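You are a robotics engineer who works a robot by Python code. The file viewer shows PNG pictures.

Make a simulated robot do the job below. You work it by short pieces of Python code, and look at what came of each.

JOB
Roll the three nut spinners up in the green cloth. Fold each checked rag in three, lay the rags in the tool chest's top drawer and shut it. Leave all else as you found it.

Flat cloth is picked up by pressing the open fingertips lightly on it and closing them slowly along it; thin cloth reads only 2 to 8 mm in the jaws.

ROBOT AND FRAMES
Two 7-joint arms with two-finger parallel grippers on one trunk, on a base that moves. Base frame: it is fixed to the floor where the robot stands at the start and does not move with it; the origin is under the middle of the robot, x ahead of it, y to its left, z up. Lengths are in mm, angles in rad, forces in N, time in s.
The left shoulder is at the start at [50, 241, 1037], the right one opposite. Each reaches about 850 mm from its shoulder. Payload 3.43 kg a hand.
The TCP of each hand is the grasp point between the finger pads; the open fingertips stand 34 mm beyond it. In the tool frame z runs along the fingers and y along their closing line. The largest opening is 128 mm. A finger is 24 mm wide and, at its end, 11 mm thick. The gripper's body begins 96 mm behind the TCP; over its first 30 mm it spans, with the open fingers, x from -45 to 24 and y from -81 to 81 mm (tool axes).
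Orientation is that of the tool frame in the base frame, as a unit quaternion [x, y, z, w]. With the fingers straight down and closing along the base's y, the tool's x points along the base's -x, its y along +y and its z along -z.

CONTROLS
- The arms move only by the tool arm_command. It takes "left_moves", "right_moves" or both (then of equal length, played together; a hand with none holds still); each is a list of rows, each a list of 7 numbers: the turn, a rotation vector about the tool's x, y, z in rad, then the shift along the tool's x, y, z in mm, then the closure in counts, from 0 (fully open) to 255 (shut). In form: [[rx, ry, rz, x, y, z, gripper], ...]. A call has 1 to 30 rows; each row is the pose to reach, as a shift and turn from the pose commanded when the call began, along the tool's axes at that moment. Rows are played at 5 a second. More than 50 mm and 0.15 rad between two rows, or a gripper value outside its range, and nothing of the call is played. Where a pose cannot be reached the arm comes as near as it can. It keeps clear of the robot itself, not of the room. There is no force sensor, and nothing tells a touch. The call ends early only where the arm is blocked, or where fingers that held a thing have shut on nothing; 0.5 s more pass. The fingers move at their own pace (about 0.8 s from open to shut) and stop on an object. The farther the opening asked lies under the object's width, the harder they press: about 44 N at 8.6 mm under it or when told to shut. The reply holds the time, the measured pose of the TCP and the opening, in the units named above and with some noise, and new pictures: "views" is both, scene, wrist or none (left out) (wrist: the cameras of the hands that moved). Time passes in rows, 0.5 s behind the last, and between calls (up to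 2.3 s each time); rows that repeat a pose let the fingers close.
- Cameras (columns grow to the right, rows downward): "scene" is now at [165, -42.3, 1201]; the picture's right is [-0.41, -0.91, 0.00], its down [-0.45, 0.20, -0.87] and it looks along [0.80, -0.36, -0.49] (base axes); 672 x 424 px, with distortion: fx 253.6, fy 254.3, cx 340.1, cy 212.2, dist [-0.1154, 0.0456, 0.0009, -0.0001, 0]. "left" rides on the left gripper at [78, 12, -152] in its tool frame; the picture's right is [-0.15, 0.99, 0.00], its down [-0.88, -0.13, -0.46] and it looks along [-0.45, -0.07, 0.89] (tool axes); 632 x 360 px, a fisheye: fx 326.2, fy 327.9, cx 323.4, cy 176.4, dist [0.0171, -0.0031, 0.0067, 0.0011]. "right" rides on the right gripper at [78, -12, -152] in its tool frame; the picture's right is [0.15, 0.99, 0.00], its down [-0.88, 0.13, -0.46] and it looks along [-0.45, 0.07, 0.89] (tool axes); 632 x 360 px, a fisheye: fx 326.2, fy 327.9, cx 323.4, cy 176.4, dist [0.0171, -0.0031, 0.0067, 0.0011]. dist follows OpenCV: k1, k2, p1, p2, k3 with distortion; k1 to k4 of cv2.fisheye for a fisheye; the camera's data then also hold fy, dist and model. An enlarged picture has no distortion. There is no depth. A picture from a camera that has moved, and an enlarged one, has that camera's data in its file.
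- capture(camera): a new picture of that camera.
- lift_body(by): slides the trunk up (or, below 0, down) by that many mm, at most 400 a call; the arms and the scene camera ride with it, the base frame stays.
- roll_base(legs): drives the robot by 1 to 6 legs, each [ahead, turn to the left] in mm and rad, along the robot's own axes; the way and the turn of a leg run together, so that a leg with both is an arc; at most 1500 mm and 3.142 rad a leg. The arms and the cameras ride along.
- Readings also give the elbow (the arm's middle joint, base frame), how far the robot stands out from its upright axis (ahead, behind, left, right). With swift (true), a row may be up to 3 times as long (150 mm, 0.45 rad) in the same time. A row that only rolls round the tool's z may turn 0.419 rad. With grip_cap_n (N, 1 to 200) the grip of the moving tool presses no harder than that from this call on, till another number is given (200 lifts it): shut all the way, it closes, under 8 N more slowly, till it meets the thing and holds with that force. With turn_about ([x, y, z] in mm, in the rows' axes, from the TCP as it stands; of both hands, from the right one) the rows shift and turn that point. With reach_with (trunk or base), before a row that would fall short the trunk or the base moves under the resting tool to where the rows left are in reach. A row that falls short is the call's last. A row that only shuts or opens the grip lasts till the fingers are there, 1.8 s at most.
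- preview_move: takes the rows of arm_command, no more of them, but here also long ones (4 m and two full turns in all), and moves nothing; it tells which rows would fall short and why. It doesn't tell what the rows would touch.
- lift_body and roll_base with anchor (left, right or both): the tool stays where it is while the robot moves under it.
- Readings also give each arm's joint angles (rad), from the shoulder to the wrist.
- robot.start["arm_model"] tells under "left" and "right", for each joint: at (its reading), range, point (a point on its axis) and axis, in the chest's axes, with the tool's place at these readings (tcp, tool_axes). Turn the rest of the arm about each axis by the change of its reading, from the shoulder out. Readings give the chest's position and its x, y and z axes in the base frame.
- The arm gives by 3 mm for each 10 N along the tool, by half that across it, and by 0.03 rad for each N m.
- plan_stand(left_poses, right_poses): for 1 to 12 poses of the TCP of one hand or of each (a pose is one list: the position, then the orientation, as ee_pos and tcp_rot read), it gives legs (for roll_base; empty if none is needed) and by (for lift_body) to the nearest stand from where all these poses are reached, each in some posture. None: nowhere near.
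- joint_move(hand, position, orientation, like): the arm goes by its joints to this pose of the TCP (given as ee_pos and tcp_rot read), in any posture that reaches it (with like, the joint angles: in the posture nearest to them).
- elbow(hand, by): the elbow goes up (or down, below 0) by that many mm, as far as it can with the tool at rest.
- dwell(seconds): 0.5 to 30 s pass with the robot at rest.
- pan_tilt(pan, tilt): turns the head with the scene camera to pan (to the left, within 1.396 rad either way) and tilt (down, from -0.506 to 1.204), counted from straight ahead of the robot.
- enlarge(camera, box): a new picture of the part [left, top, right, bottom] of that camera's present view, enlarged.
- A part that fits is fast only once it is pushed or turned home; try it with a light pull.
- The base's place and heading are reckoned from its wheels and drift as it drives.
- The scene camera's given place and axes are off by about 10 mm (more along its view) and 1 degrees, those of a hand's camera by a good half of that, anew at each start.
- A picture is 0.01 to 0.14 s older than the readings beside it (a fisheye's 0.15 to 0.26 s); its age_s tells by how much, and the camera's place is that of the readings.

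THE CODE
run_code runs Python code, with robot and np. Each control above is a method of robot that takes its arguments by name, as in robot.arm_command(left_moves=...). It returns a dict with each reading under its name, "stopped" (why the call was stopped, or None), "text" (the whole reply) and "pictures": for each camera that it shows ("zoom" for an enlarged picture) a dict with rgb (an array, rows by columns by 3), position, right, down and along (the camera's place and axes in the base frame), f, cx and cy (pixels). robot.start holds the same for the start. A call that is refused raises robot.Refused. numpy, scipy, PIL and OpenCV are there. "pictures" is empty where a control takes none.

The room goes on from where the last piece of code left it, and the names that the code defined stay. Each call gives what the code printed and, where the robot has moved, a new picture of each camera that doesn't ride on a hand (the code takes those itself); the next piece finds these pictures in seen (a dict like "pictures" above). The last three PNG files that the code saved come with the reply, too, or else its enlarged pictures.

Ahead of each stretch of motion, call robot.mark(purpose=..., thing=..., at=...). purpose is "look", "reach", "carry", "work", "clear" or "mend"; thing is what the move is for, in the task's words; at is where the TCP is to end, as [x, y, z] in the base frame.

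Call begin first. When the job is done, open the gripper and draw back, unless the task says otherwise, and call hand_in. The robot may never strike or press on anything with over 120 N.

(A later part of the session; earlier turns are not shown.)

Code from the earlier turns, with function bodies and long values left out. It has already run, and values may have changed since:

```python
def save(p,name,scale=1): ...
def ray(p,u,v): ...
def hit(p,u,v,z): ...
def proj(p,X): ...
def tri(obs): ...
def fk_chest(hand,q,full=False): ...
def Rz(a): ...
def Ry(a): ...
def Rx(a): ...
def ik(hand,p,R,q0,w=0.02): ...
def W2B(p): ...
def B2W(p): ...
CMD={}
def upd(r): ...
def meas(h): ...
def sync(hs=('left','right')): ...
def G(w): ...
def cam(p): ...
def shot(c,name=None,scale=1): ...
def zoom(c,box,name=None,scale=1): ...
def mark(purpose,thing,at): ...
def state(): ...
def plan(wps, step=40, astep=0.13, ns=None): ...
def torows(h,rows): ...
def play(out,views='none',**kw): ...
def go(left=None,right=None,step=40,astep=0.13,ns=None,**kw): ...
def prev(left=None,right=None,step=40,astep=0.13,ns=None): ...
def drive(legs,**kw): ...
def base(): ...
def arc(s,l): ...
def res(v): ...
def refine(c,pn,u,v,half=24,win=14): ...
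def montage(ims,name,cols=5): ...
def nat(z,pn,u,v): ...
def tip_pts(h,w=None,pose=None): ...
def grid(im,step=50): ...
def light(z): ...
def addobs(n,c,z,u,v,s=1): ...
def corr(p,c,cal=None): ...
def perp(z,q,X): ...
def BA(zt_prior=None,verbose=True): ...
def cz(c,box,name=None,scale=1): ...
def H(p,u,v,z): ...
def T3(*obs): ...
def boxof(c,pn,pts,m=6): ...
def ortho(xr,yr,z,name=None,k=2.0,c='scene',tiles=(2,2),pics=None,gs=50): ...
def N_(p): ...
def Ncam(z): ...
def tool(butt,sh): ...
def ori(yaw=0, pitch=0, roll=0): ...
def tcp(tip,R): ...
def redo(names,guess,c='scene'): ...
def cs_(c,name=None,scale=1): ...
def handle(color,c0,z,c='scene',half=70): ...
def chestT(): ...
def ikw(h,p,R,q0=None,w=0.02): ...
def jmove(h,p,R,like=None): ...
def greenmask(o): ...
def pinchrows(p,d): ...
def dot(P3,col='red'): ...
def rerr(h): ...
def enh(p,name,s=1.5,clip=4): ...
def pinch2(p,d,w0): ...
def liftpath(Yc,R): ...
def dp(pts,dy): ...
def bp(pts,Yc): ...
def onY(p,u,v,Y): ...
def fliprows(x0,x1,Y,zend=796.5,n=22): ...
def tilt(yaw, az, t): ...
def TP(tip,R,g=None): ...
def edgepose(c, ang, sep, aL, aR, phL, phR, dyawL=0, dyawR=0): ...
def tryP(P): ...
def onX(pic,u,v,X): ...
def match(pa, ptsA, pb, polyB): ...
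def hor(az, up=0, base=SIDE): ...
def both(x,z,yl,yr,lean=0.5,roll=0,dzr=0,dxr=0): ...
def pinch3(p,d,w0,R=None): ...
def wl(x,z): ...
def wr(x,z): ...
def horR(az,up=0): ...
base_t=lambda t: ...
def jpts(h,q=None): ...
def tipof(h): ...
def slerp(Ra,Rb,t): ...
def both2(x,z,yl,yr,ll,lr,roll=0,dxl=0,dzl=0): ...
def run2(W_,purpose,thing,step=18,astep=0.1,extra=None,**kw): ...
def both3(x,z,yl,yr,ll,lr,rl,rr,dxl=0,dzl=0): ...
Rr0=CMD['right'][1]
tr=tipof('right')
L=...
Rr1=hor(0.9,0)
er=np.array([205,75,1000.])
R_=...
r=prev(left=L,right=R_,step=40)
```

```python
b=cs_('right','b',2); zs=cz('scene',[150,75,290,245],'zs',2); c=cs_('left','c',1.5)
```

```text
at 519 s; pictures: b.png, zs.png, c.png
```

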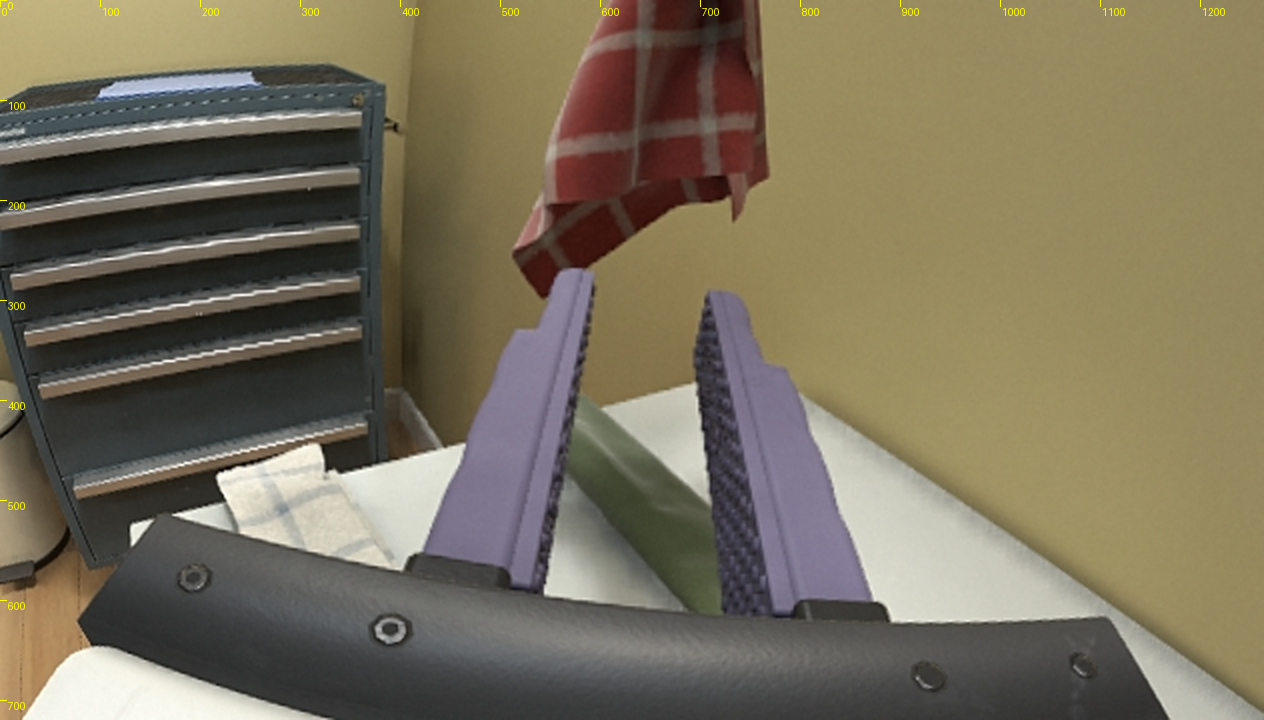

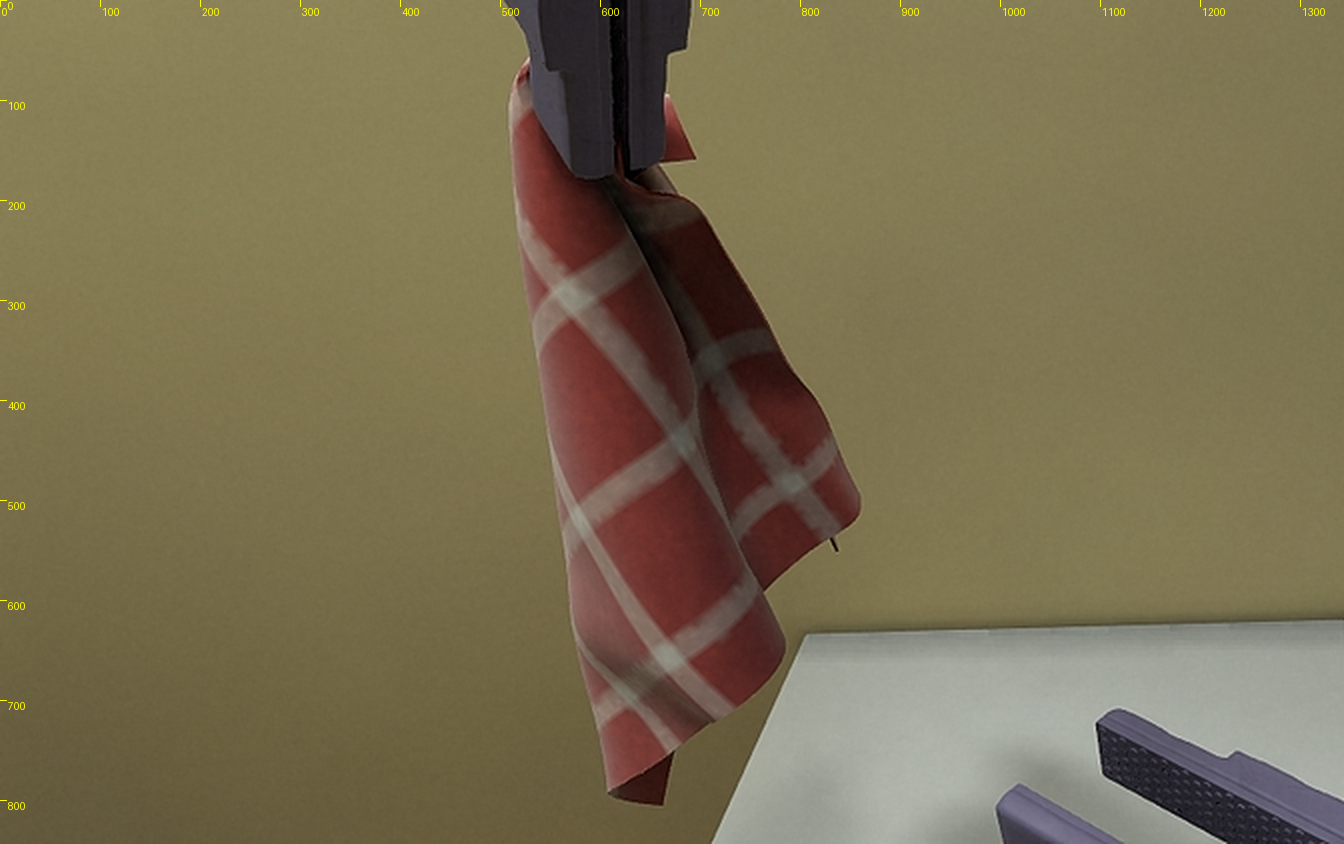

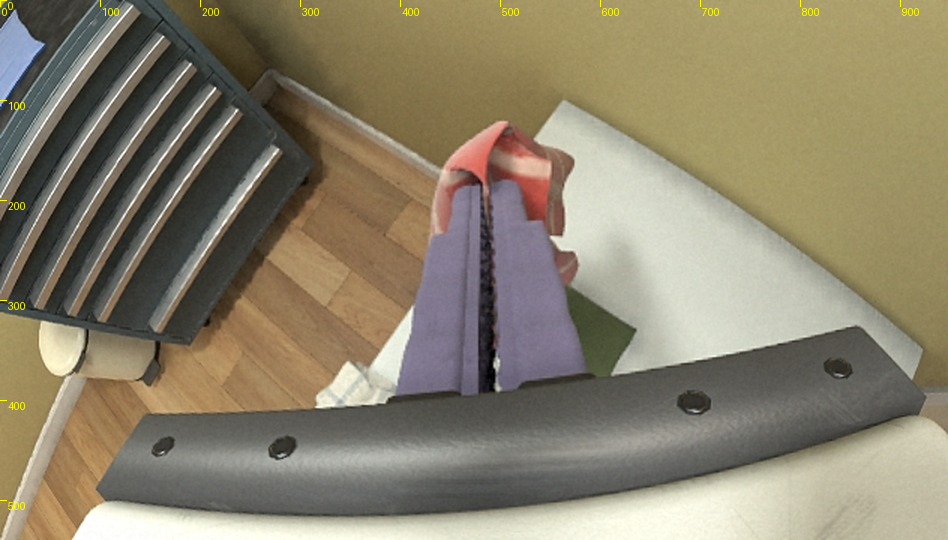

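```python
zr=cz('right',[240,0,410,160],'zr',2); zl=cz('left',[260,60,410,230],'zl',2); zs=cz('scene',[175,80,265,180],'zs',2)
```

```text
at 519 s; pictures: zr.png, zl.png, zs.png
```

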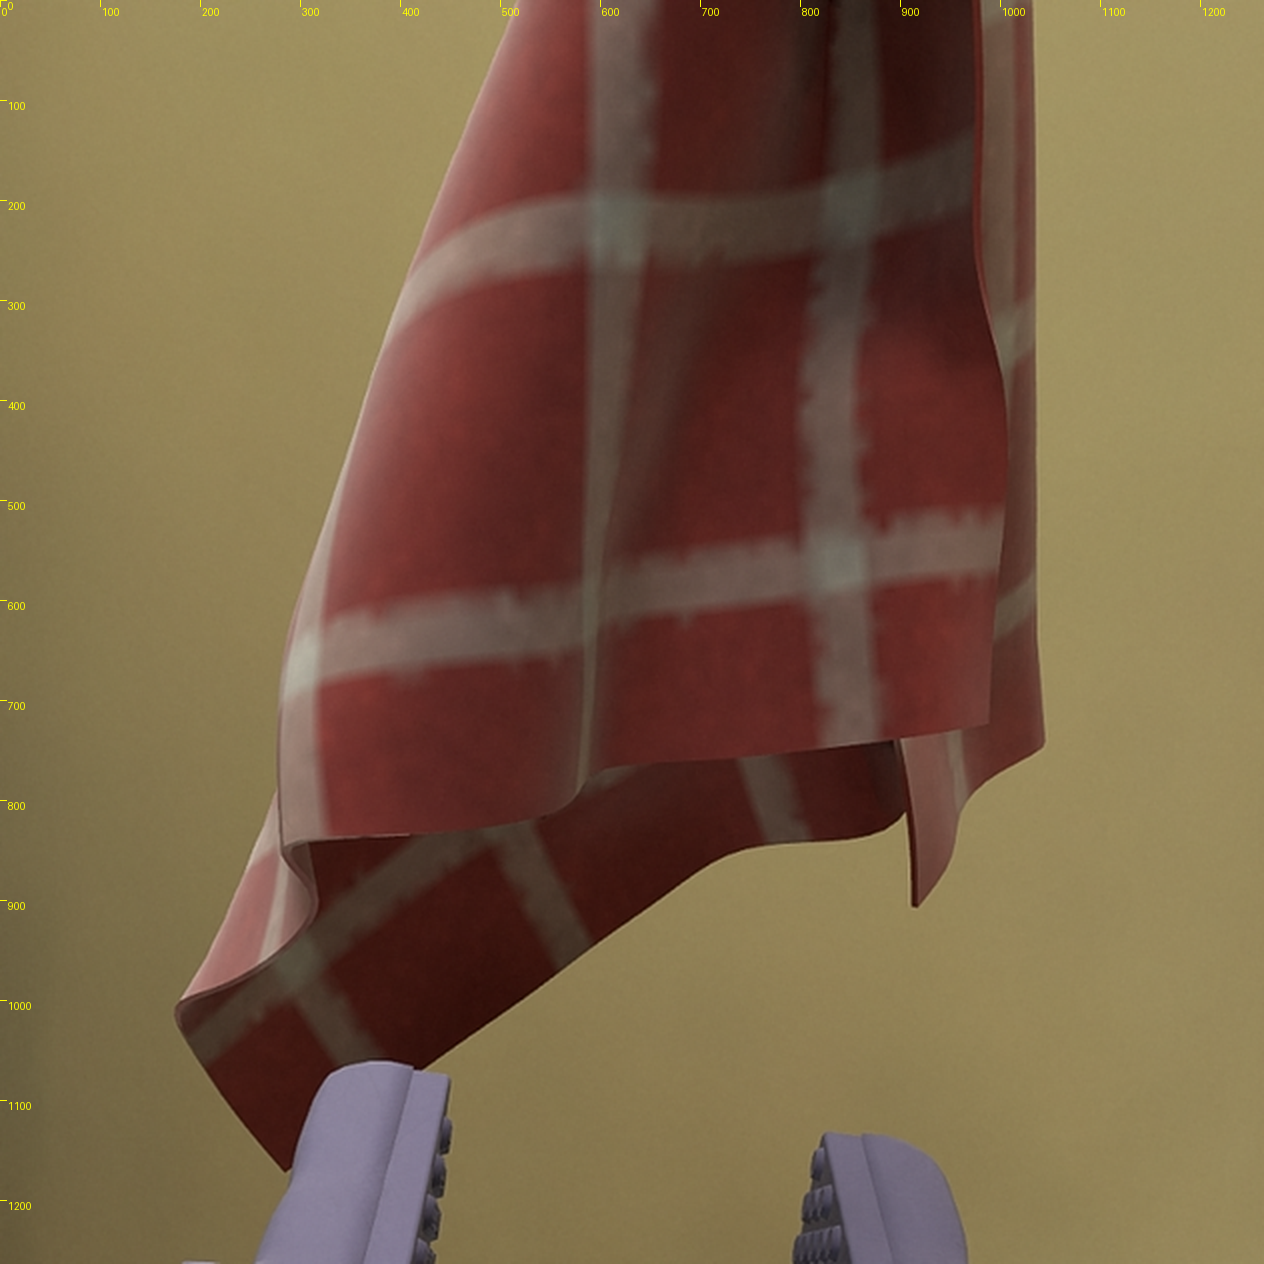

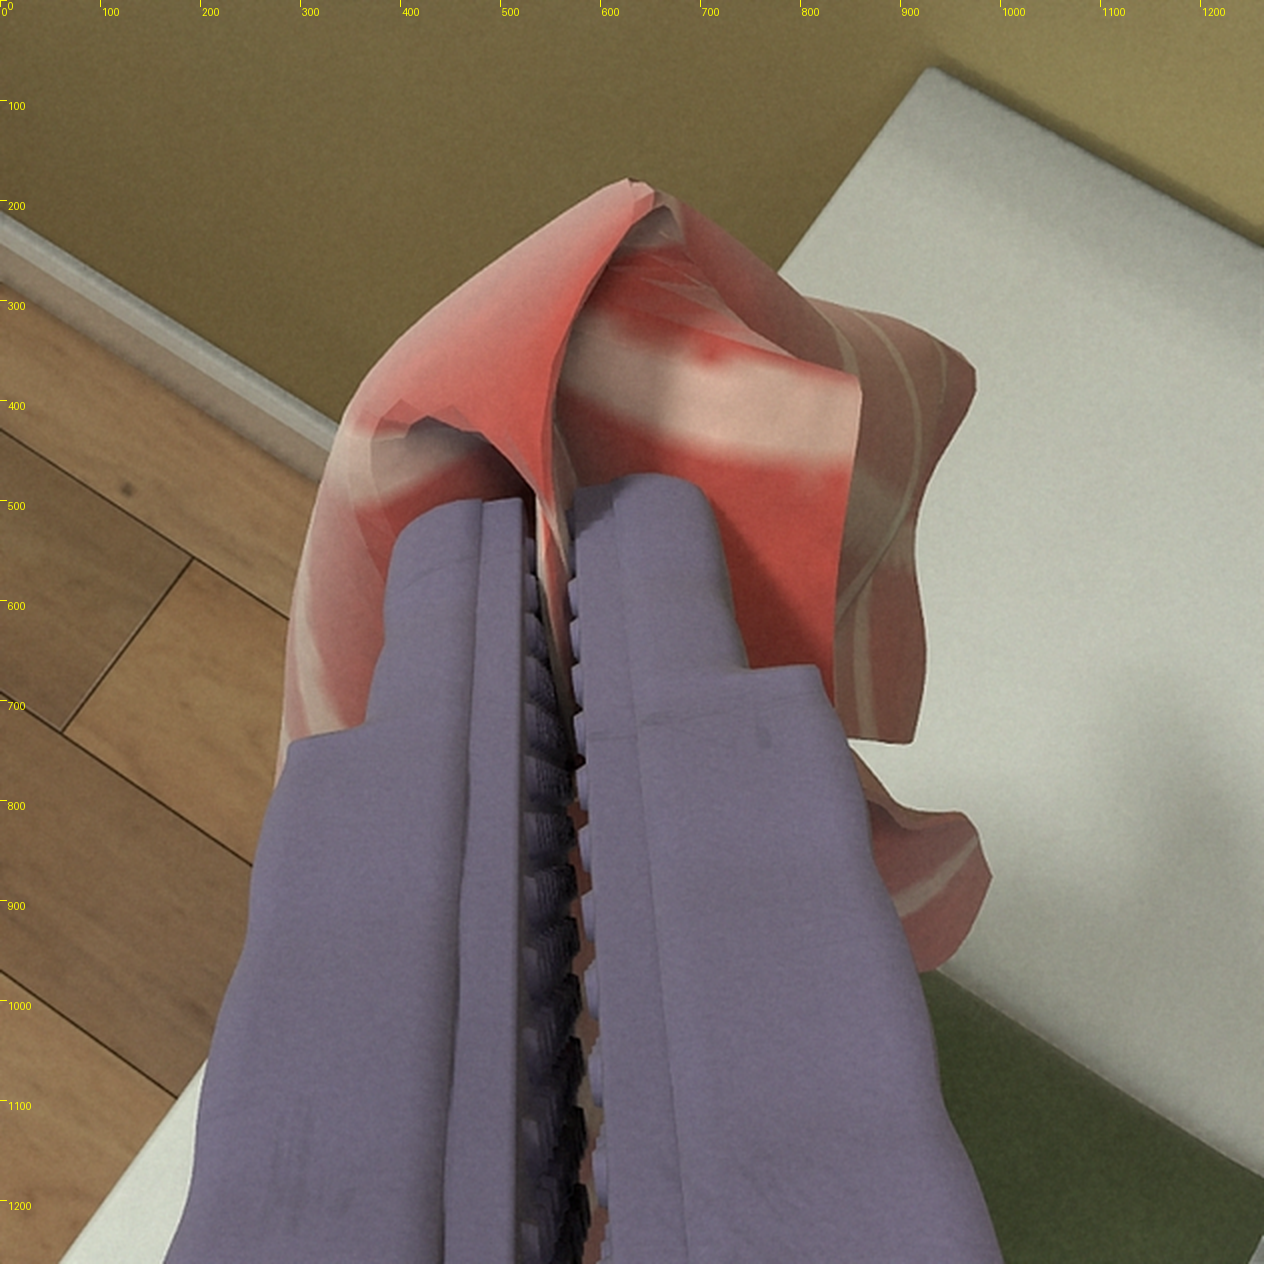

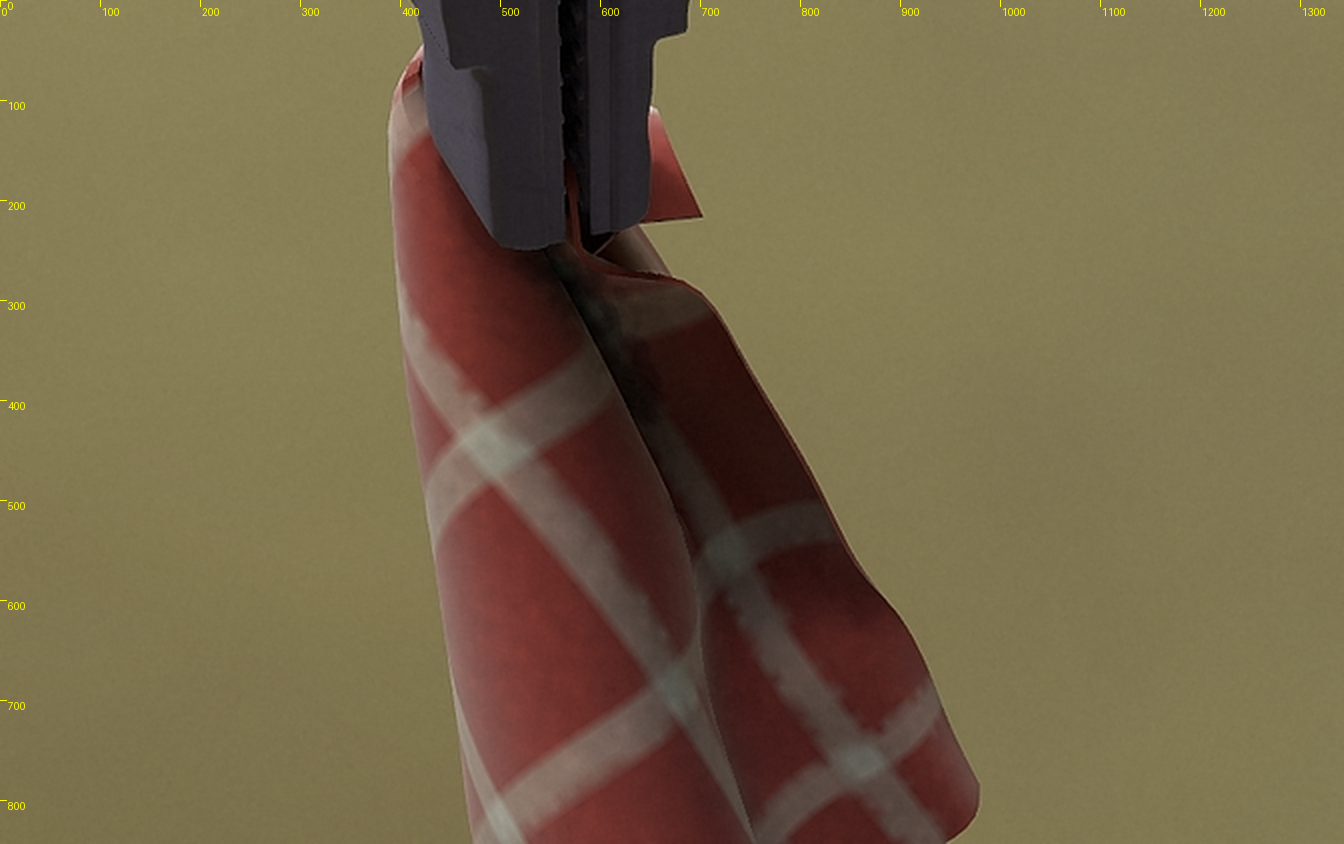

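```python
print(T3((zr,838,560),(zs,858,762)),T3((zr,850,200),(zs,725,552)),T3((zr,1003,540),(zs,935,700)),T3((zr,975,165),(zs,828,520)),T3((zr,615,228),(zs,680,695)))
print('C2',T3((zr,988,722),(zl,912,742)),T3((zr,988,722),(zs,980,800)))
zs2=cz('scene',[185,140,275,240],'zs2',2)
```

```text
(array([ 320.44,  181.66, 1042.93]), [0.6, 0.6]) (array([ 325.05,  197.89, 1089.21]), [0.5, 0.5]) (array([ 338.4 ,  167.8 , 1048.84]), [0.2, 0.2]) (array([ 325.6 ,  175.55, 1095.43]), [0.4, 0.4]) (array([ 280.68,  194.23, 1080.37]), [0.2, 0.2])
C2 (array([ 355.54,  183.24, 1018.97]), [4.4, 4.4]) (array([ 338.72,  163.37, 1023.41]), [0.6, 0.6])
at 519 s; pictures: zs2.png
```

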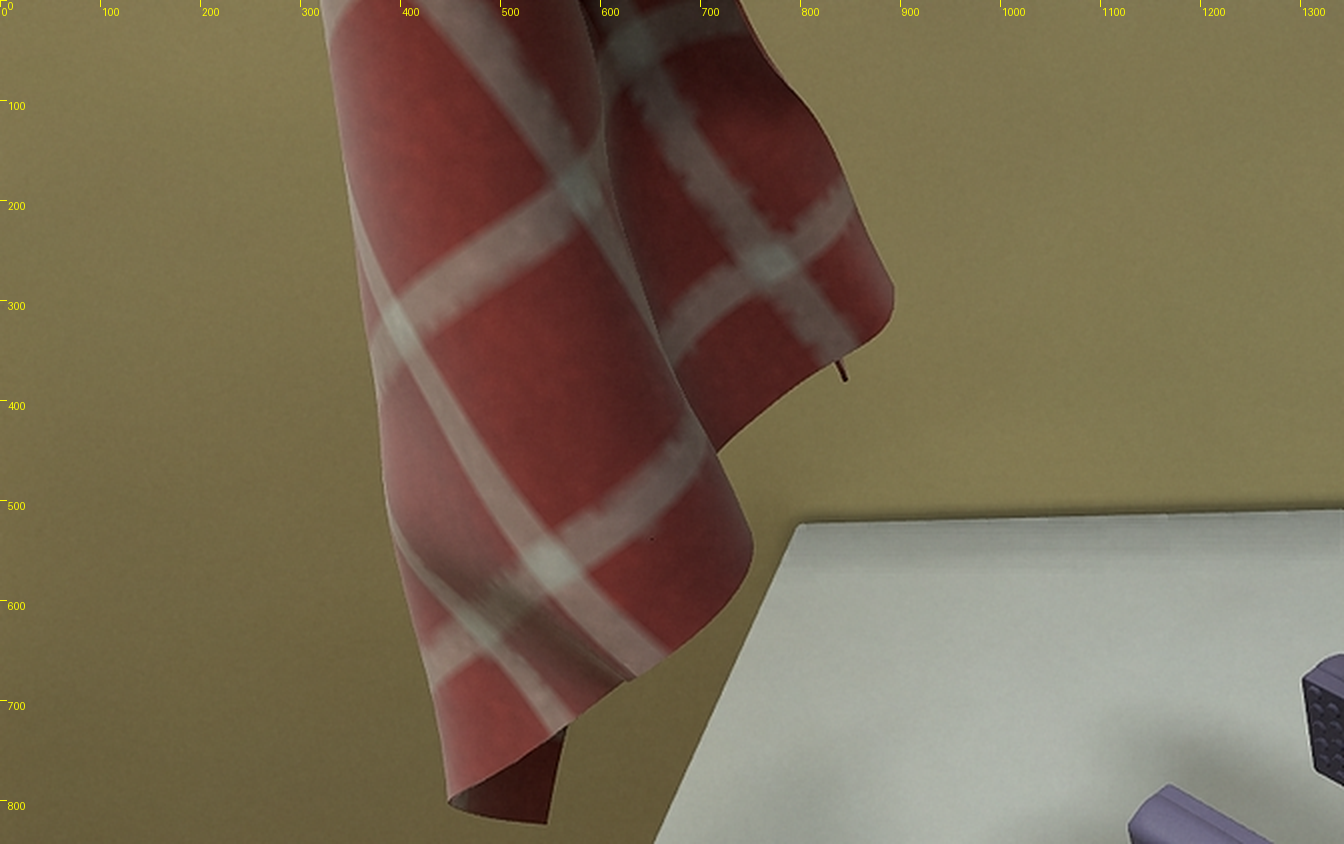

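```python
L=[TP((303,198,1165),ori(np.radians(y),-0.72)) for y in (195,165,137)]
R_=[TP(np.array([205,75,1000.])+np.array([13,12,30.])*t,hor(0.92,0),G(32)) for t in (0.33,0.66,1)]
r=prev(left=L,right=R_,step=30,astep=0.12)
if 'every row' in r['text']:
    mark('work','red checked rag, turn its corner to the right hand',L[-1][0])
    go(left=L,right=R_,step=30,astep=0.12); state(); print(jpts('right').round())
```

```text
14 rows: every row is in reach
NOTE ["left joints allow a turn about the tool's z of: [2.967, -3.316]", "right joints allow a turn about the tool's z of: [1.047, -3.491]"]
left [ 286.93  213.29 1191.9 ] cmd-d [0.33 0.   1.34] rot err 0.002 w 2.7 q [2.279, 0.972, -1.651, 1.662, -1.124, 1.307, 0.033] elb [ -27.  495. 1230.]
right [ 196.87   60.19 1031.2 ] cmd-d [-0.53  0.24  1.2 ] rot err 0.004 w 31.9 q [0.328, 0.311, -0.642, 2.384, -2.688, 0.805, 0.134] elb [ -63. -316.  829.]
robot [-227.31    7.09] hd -0.004 chest [-224.52    9.29 1106.5 ] t 521.9 stopped None
[[-175. -168. 1106.]
 [-175. -232. 1106.]
 [-147. -260. 1023.]
 [ -64. -316.  829.]
 [ -15. -253.  886.]
 [  54. -128. 1031.]
 [  87.  -84. 1031.]
 [ 197.   60. 1031.]]
at 522 s; pictures: scene
```

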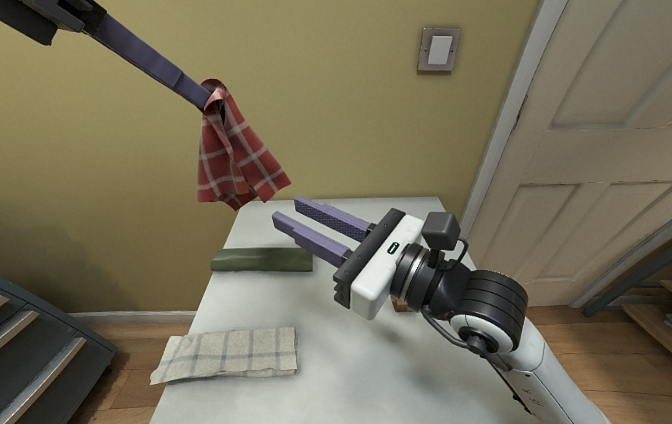

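```python
zr=cz('right',[230,0,430,180],'zr',2); zs=cz('scene',[170,130,290,240],'zs',2)
```

```text
at 524 s; pictures: zr.png, zs.png
```

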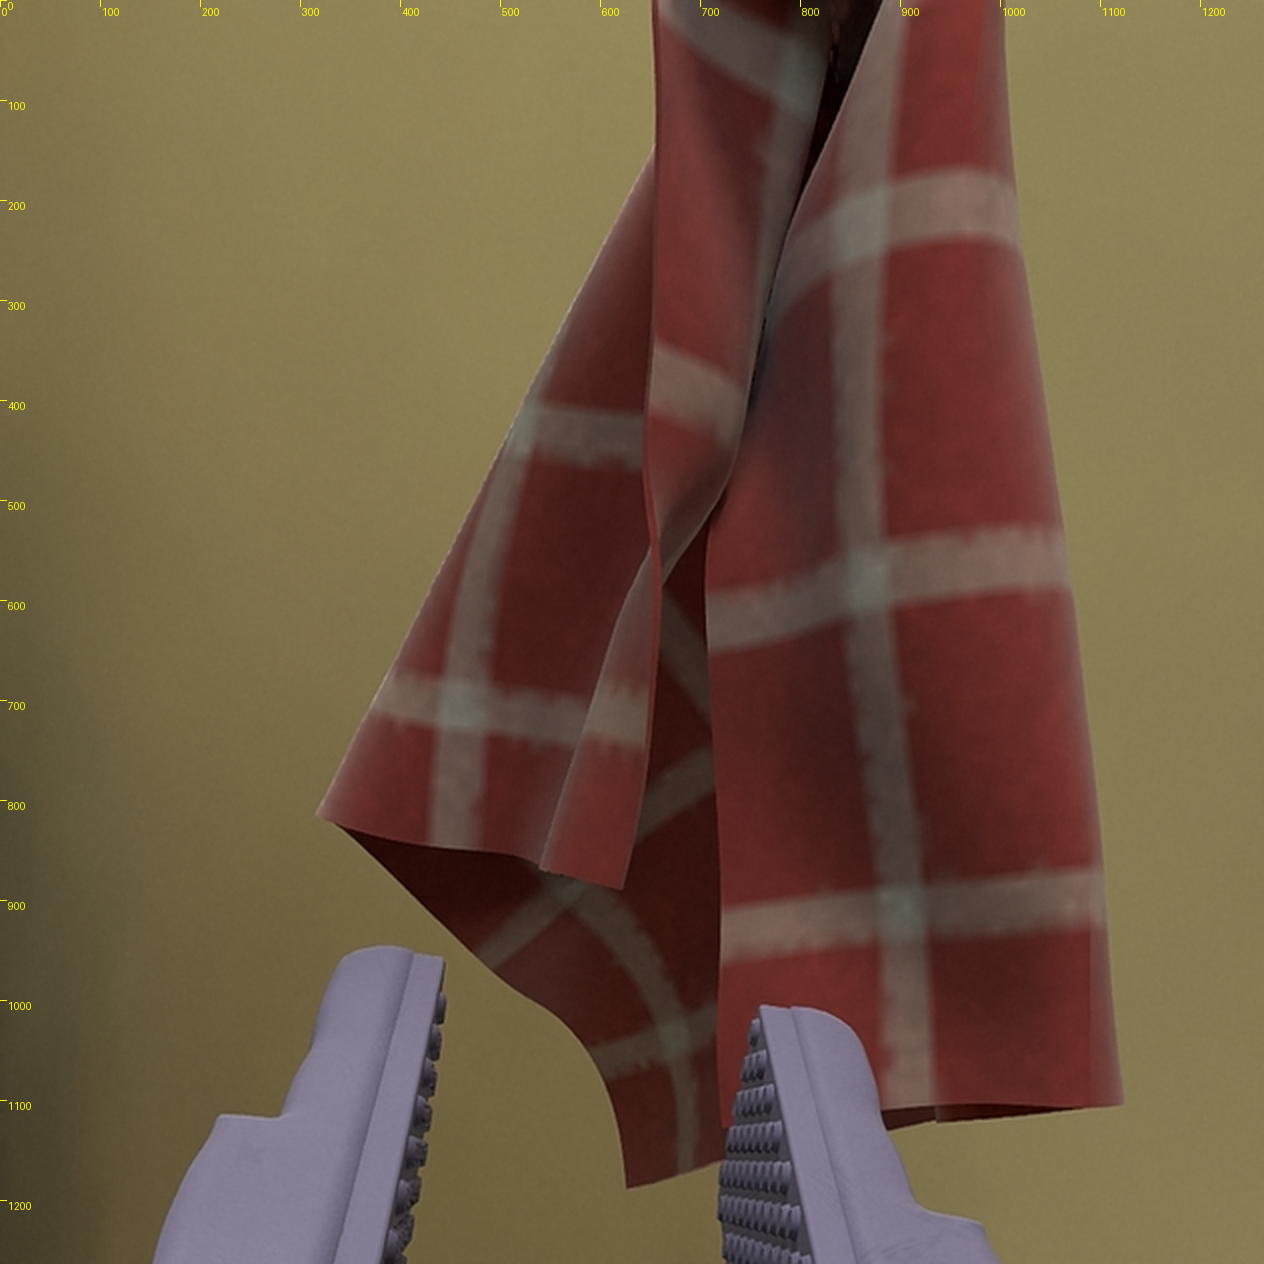

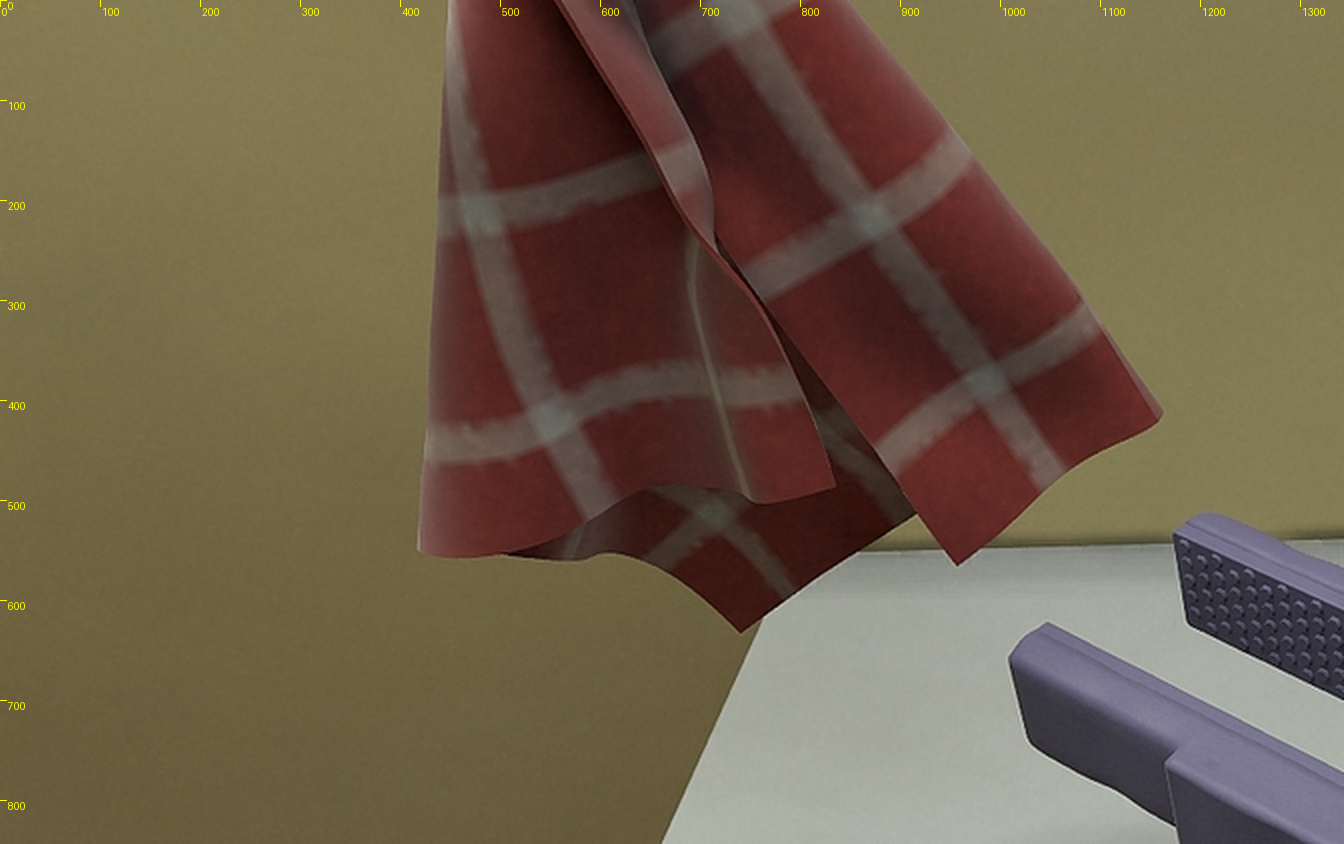

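```python
print('C2',T3((zr,623,888),(zs,835,487)))
print('bottom',T3((zr,542,868),(zs,752,500)),'hem stripe',T3((zr,645,718),(zs,803,385)),'cross',T3((zr,592,712),(zs,712,382)))
print('hem up',T3((zr,650,380),(zs,658,170)))
print('cross2',T3((zr,462,705),(zs,552,420)))
print('C4',T3((zr,724,1128),(zs,958,566)),T3((zr,722,935),(zs,885,462)),T3((zr,708,625),(zs,752,285)),T3((zr,900,905),(zs,988,380)),T3((zr,865,580),(zs,872,217)))
print('C3',T3((zr,627,1188),(zs,741,632)))
```

```text
C2 (array([ 280.39,  160.01, 1023.3 ]), [0.2, 0.2])
bottom (array([ 278.94,  178.64, 1020.59]), [0.4, 0.4]) hem stripe (array([ 279.17,  160.14, 1050.21]), [0.1, 0.1]) cross (array([ 288.56,  183.67, 1044.95]), [0.7, 0.7])
hem up (array([ 286.53,  179.87, 1095.36]), [0.6, 0.6])
cross2 (array([ 289.22,  221.36, 1035.71]), [0.8, 0.8])
C4 (array([297.33, 143.37, 986.97]), [0.7, 0.7]) (array([ 299.4 ,  155.01, 1016.19]), [0.6, 0.6]) (array([ 301.91,  174.58, 1061.2 ]), [0.6, 0.6]) (array([ 313.31,  131.55, 1029.02]), [0.8, 0.8]) (array([ 305.93,  146.69, 1074.61]), [0.7, 0.7])
C3 (array([360.54, 231.89, 917.64]), [1.0, 1.0])
at 524 s; pictures: none, as the robot has not moved
```

```python
C=np.array([280.4,160,1023.3]); az=np.radians(80)
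d=np.array([np.cos(az),np.sin(az),0]); n=np.array([-np.sin(az),np.cos(az),0]); R=hor(az,0)
tipf=C+21*d+2*n+[0,0,9]
wps=[TP(tipf-70*d+[-8,0,0],hor(az-0.2,0),G(24)),TP(tipf-34*d,R,G(20))]
r=prev(right=wps+[TP(tipf,R)],step=25)
if 'every row' in r['text']:
    mark('reach','red checked rag, first corner',tcp(tipf,R))
    go(right=wps,step=22); state(); print(jpts('right').round())
    zr=cz('right',[260,60,400,200],'zr',2); zs=cz('scene',[205,160,285,230],'zs',2)
```

```text
7 rows: every row is in reach
NOTE ["right joints allow a turn about the tool's z of: [5.76, -2.269]"]
left [ 286.16  213.01 1191.3 ] cmd-d [-0.45 -0.28  0.74] rot err 0.003 w 2.7 q [2.281, 0.972, -1.651, 1.665, -1.126, 1.309, 0.038] elb [ -27.  495. 1229.]
right [ 270.1  113.7 1033.7] cmd-d [-0.17 -0.36  1.4 ] rot err 0.007 w 19.8 q [0.843, 0.377, -0.827, 1.726, -1.363, 0.625, -0.77] elb [  53. -334.  920.]
robot [-227.31    7.09] hd -0.004 chest [-224.51    9.19 1105.8 ] t 525.2 stopped None
[[-175. -168. 1106.]
 [-175. -232. 1106.]
 [-111. -266. 1048.]
 [  53. -333.  921.]
 [ 120. -268.  949.]
 [ 230. -119. 1034.]
 [ 240.  -65. 1034.]
 [ 271.  114. 1034.]]
at 525 s; pictures: scene, zr.png, zs.png
```

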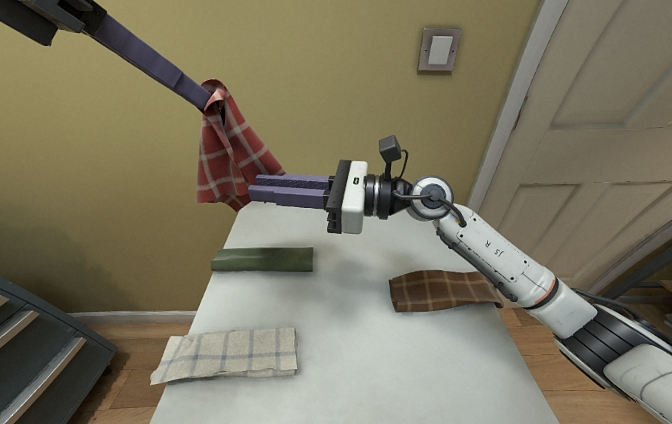

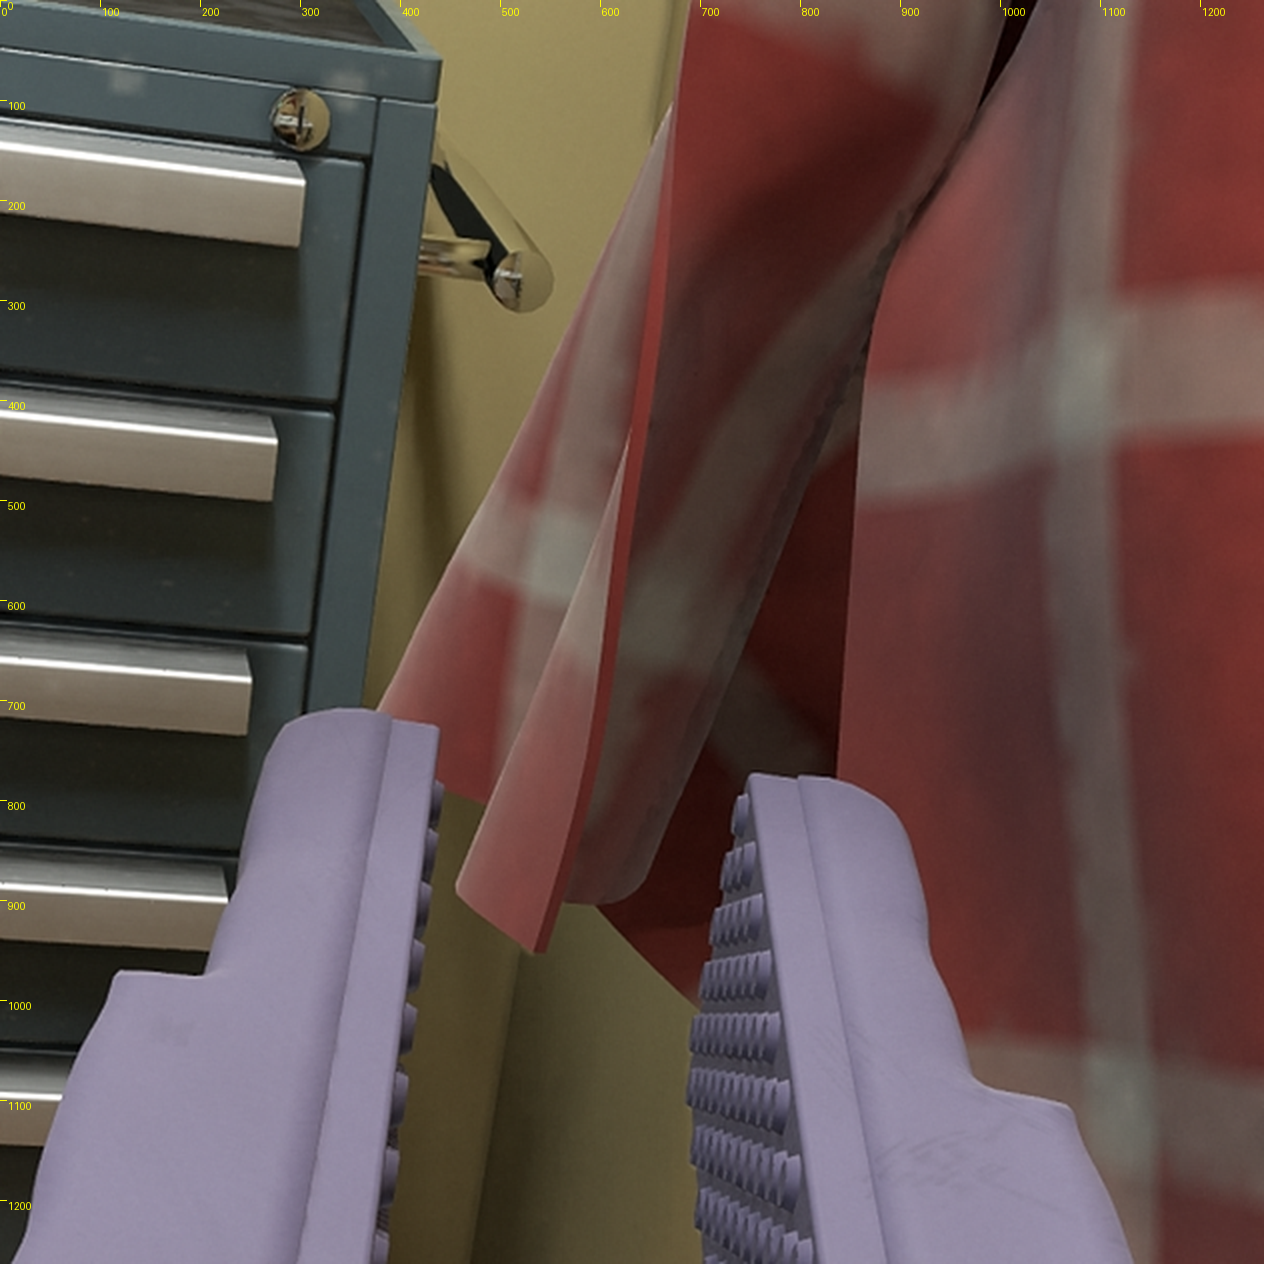

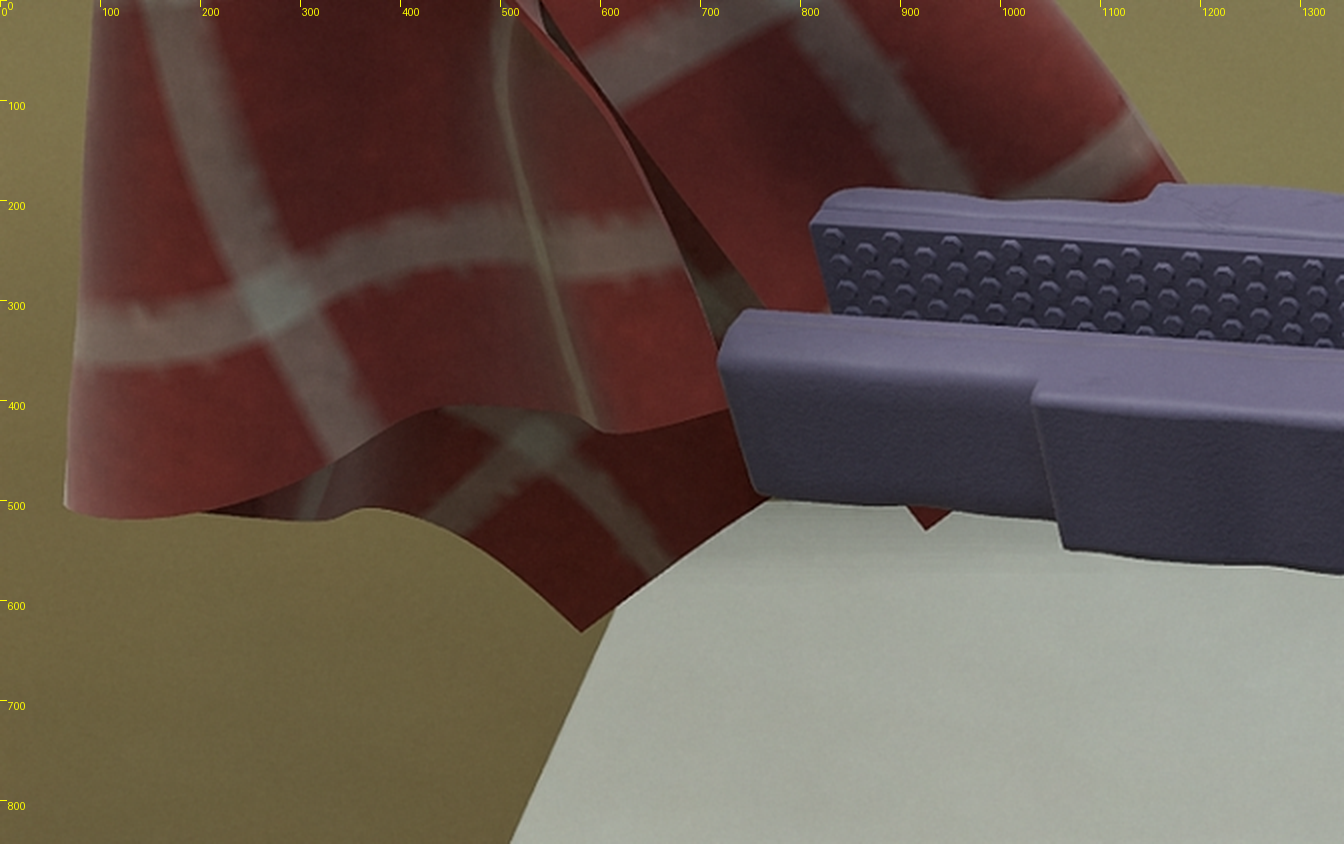

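```python
mark('reach','red checked rag, first corner',tcp(tipf,R))
go(right=[TP(tipf+[0,0,-1],R,G(20)),(None,None,255)],step=13); state()
zr=cz('right',[250,50,410,200],'zr',1.5); zs=cz('scene',[185,130,295,230],'zs',1.5)
```

```text
NOTE ["right joints allow a turn about the tool's z of: [5.76, -2.269]"]
left [ 286.24  213.22 1191.7 ] cmd-d [-0.37 -0.07  1.14] rot err 0.003 w 2.7 q [2.281, 0.972, -1.651, 1.663, -1.124, 1.309, 0.038] elb [ -27.  495. 1229.]
right [ 275.6   147.66 1032.9 ] cmd-d [-0.57  0.11  1.6 ] rot err 0.005 w 1.9 q [0.881, 0.291, -0.876, 1.658, -1.417, 0.588, -0.745] elb [  65. -307.  924.]
robot [-227.31    7.09] hd -0.004 chest [-224.42    9.3  1105.8 ] t 526.8 stopped None
at 527 s; pictures: scene, zr.png, zs.png
```

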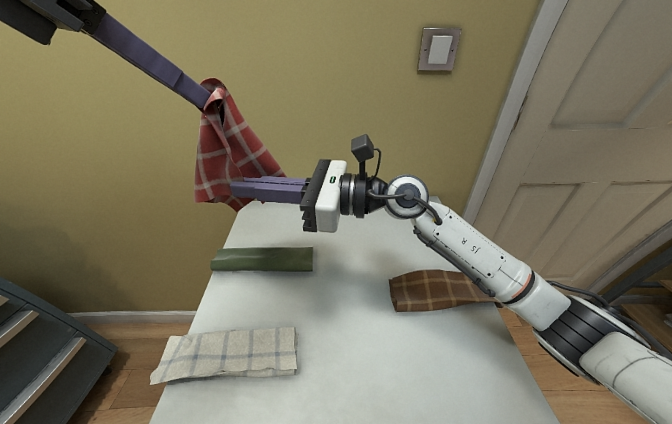

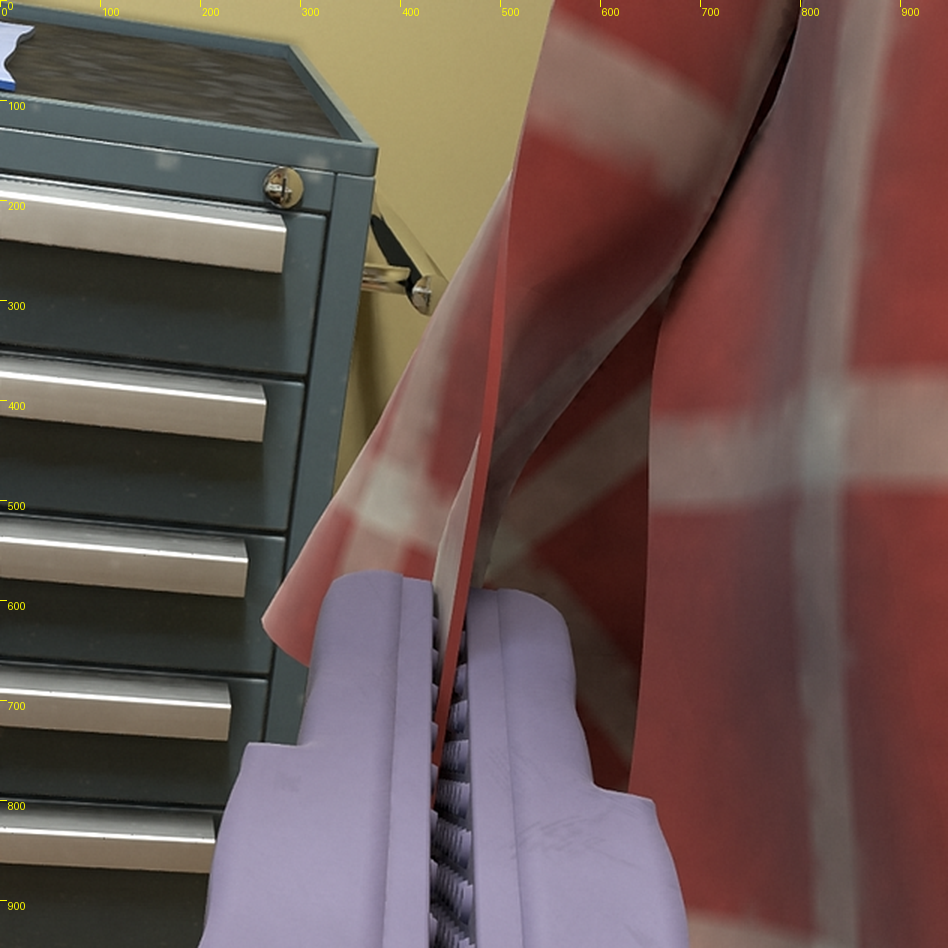

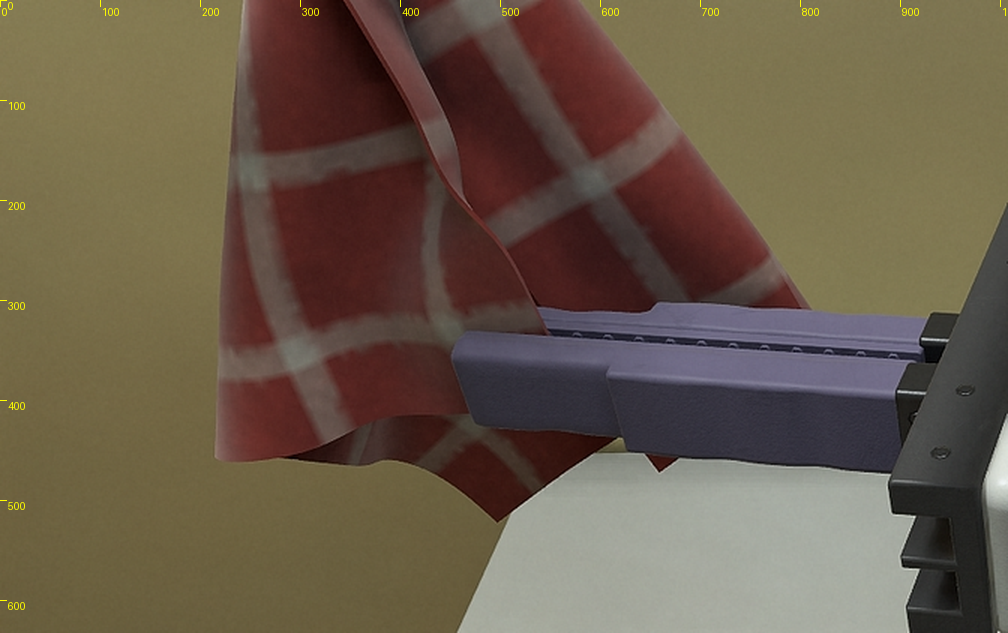

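```python
def campos(wp): return wp[0]+wp[1]@np.array([90,0,-160.])
tr=tipof('right'); Rr0=CMD['right'][1]; Rr1=Rz(-0.3)@Ry(-0.45)@ori(-np.pi/2,-0.2)
tl=tipof('left'); Rl0=CMD['left'][1]; Rl1=ori(np.radians(137),-1.1)
er=np.array([285,65,1135.]); el=np.array([290,185,1075.])
L=[];R_=[]
for t in (0.33,0.66,1):
    a=tl+(el-tl)*t+np.array([0,25,0])*np.sin(np.pi*t); b=tr+(er-tr)*t+np.array([0,-22,-8])*np.sin(np.pi*t)
    L.append(TP(a,slerp(Rl0,Rl1,t))); R_.append(TP(b,slerp(Rr0,Rr1,t)))
    print(np.linalg.norm(a-b).round(),campos(L[-1]).round(),campos(R_[-1]).round())
r=prev(left=L,right=R_,step=30,astep=0.11)
```

```text
120.0 [ 236.  274. 1331.] [ 225.   -1. 1222.]
127.0 [ 214.  286. 1289.] [ 212.   55. 1292.]
134.0 [ 193.  275. 1243.] [ 213.  139. 1322.]
15 rows: every row is in reach
at 527 s; pictures: scene
```

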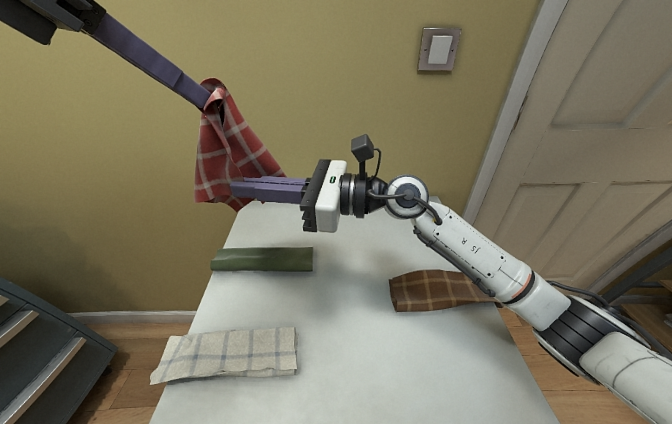

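```python
er=np.array([285,70,1165.]); el=np.array([290,186,1100.])
L=[];R_=[]
for t in (0.33,0.66,1):
    a=tl+(el-tl)*t+np.array([0,25,0])*np.sin(np.pi*t); b=tr+(er-tr)*t+np.array([0,-22,-8])*np.sin(np.pi*t)
    L.append(TP(a,slerp(Rl0,Rl1,t))); R_.append(TP(b,slerp(Rr0,Rr1,t)))
L2=[TP(el-3*Rl1[:,2],Rl1,G(30)),TP(el-45*Rl1[:,2]+[0,0,-5],Rl1,G(32)),TP((215,235,1030),hor(np.radians(-45),-0.25),G(32))]
r=prev(left=L+L2,right=R_+[R_[-1]]*3,step=30,astep=0.11)
if 'every row' in r['text']:
    mark('work','red checked rag, hang it by its corner',R_[-1][0])
    go(left=L,right=R_,step=30,astep=0.11)
    mark('clear','red checked rag',L2[-1][0])
    go(left=L2,ns=[3,2,4]); state(); print(jpts('left').round())
```

```text
22 rows: every row is in reach
NOTE ["left joints allow a turn about the tool's z of: [2.967, -2.793]", "right joints allow a turn about the tool's z of: [3.142, -2.793]"]
NOTE ["left joints allow a turn about the tool's z of: [2.618, -5.76]"]
left [ 191.01  258.46 1039.9 ] cmd-d [-0.69  0.17  1.49] rot err 0.005 w 33.1 q [2.03, 1.887, -1.986, 2.379, -1.023, 0.447, -0.641] elb [-240.  551. 1065.]
right [ 268.55   67.99 1195.9 ] cmd-d [-0.61  0.16  0.9 ] rot err 0.004 w 1.9 q [2.11, -0.021, -1.276, 1.173, -1.607, 1.801, -0.103] elb [  87. -207. 1271.]
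robot [-227.31    7.09] hd -0.004 chest [-224.41    9.2  1106.7 ] t 533.9 stopped None
[[-174.  186. 1107.]
 [-174.  250. 1107.]
 [-199.  339. 1094.]
 [-240.  551. 1065.]
 [-147.  521. 1074.]
 [  29.  420. 1098.]
 [  66.  382. 1084.]
 [ 191.  258. 1040.]]
at 534 s; pictures: scene
```

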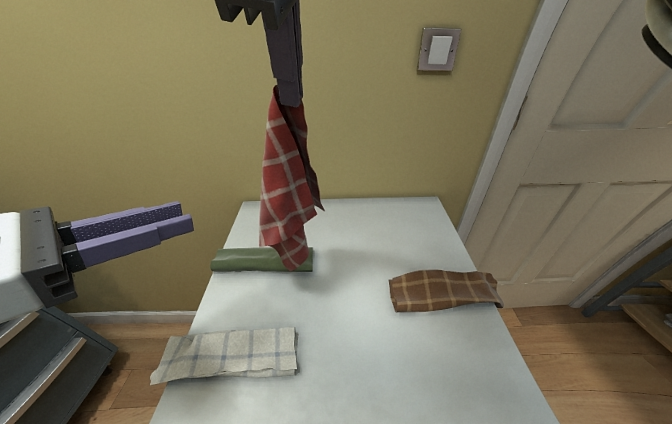

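```python
zs=cz('scene',[225,75,365,280],'zs',2); zl=cz('left',[280,0,540,260],'zl',2); zr=cz('right',[220,30,420,230],'zr',1.5)
```

```text
at 538 s; pictures: zs.png, zl.png, zr.png
```

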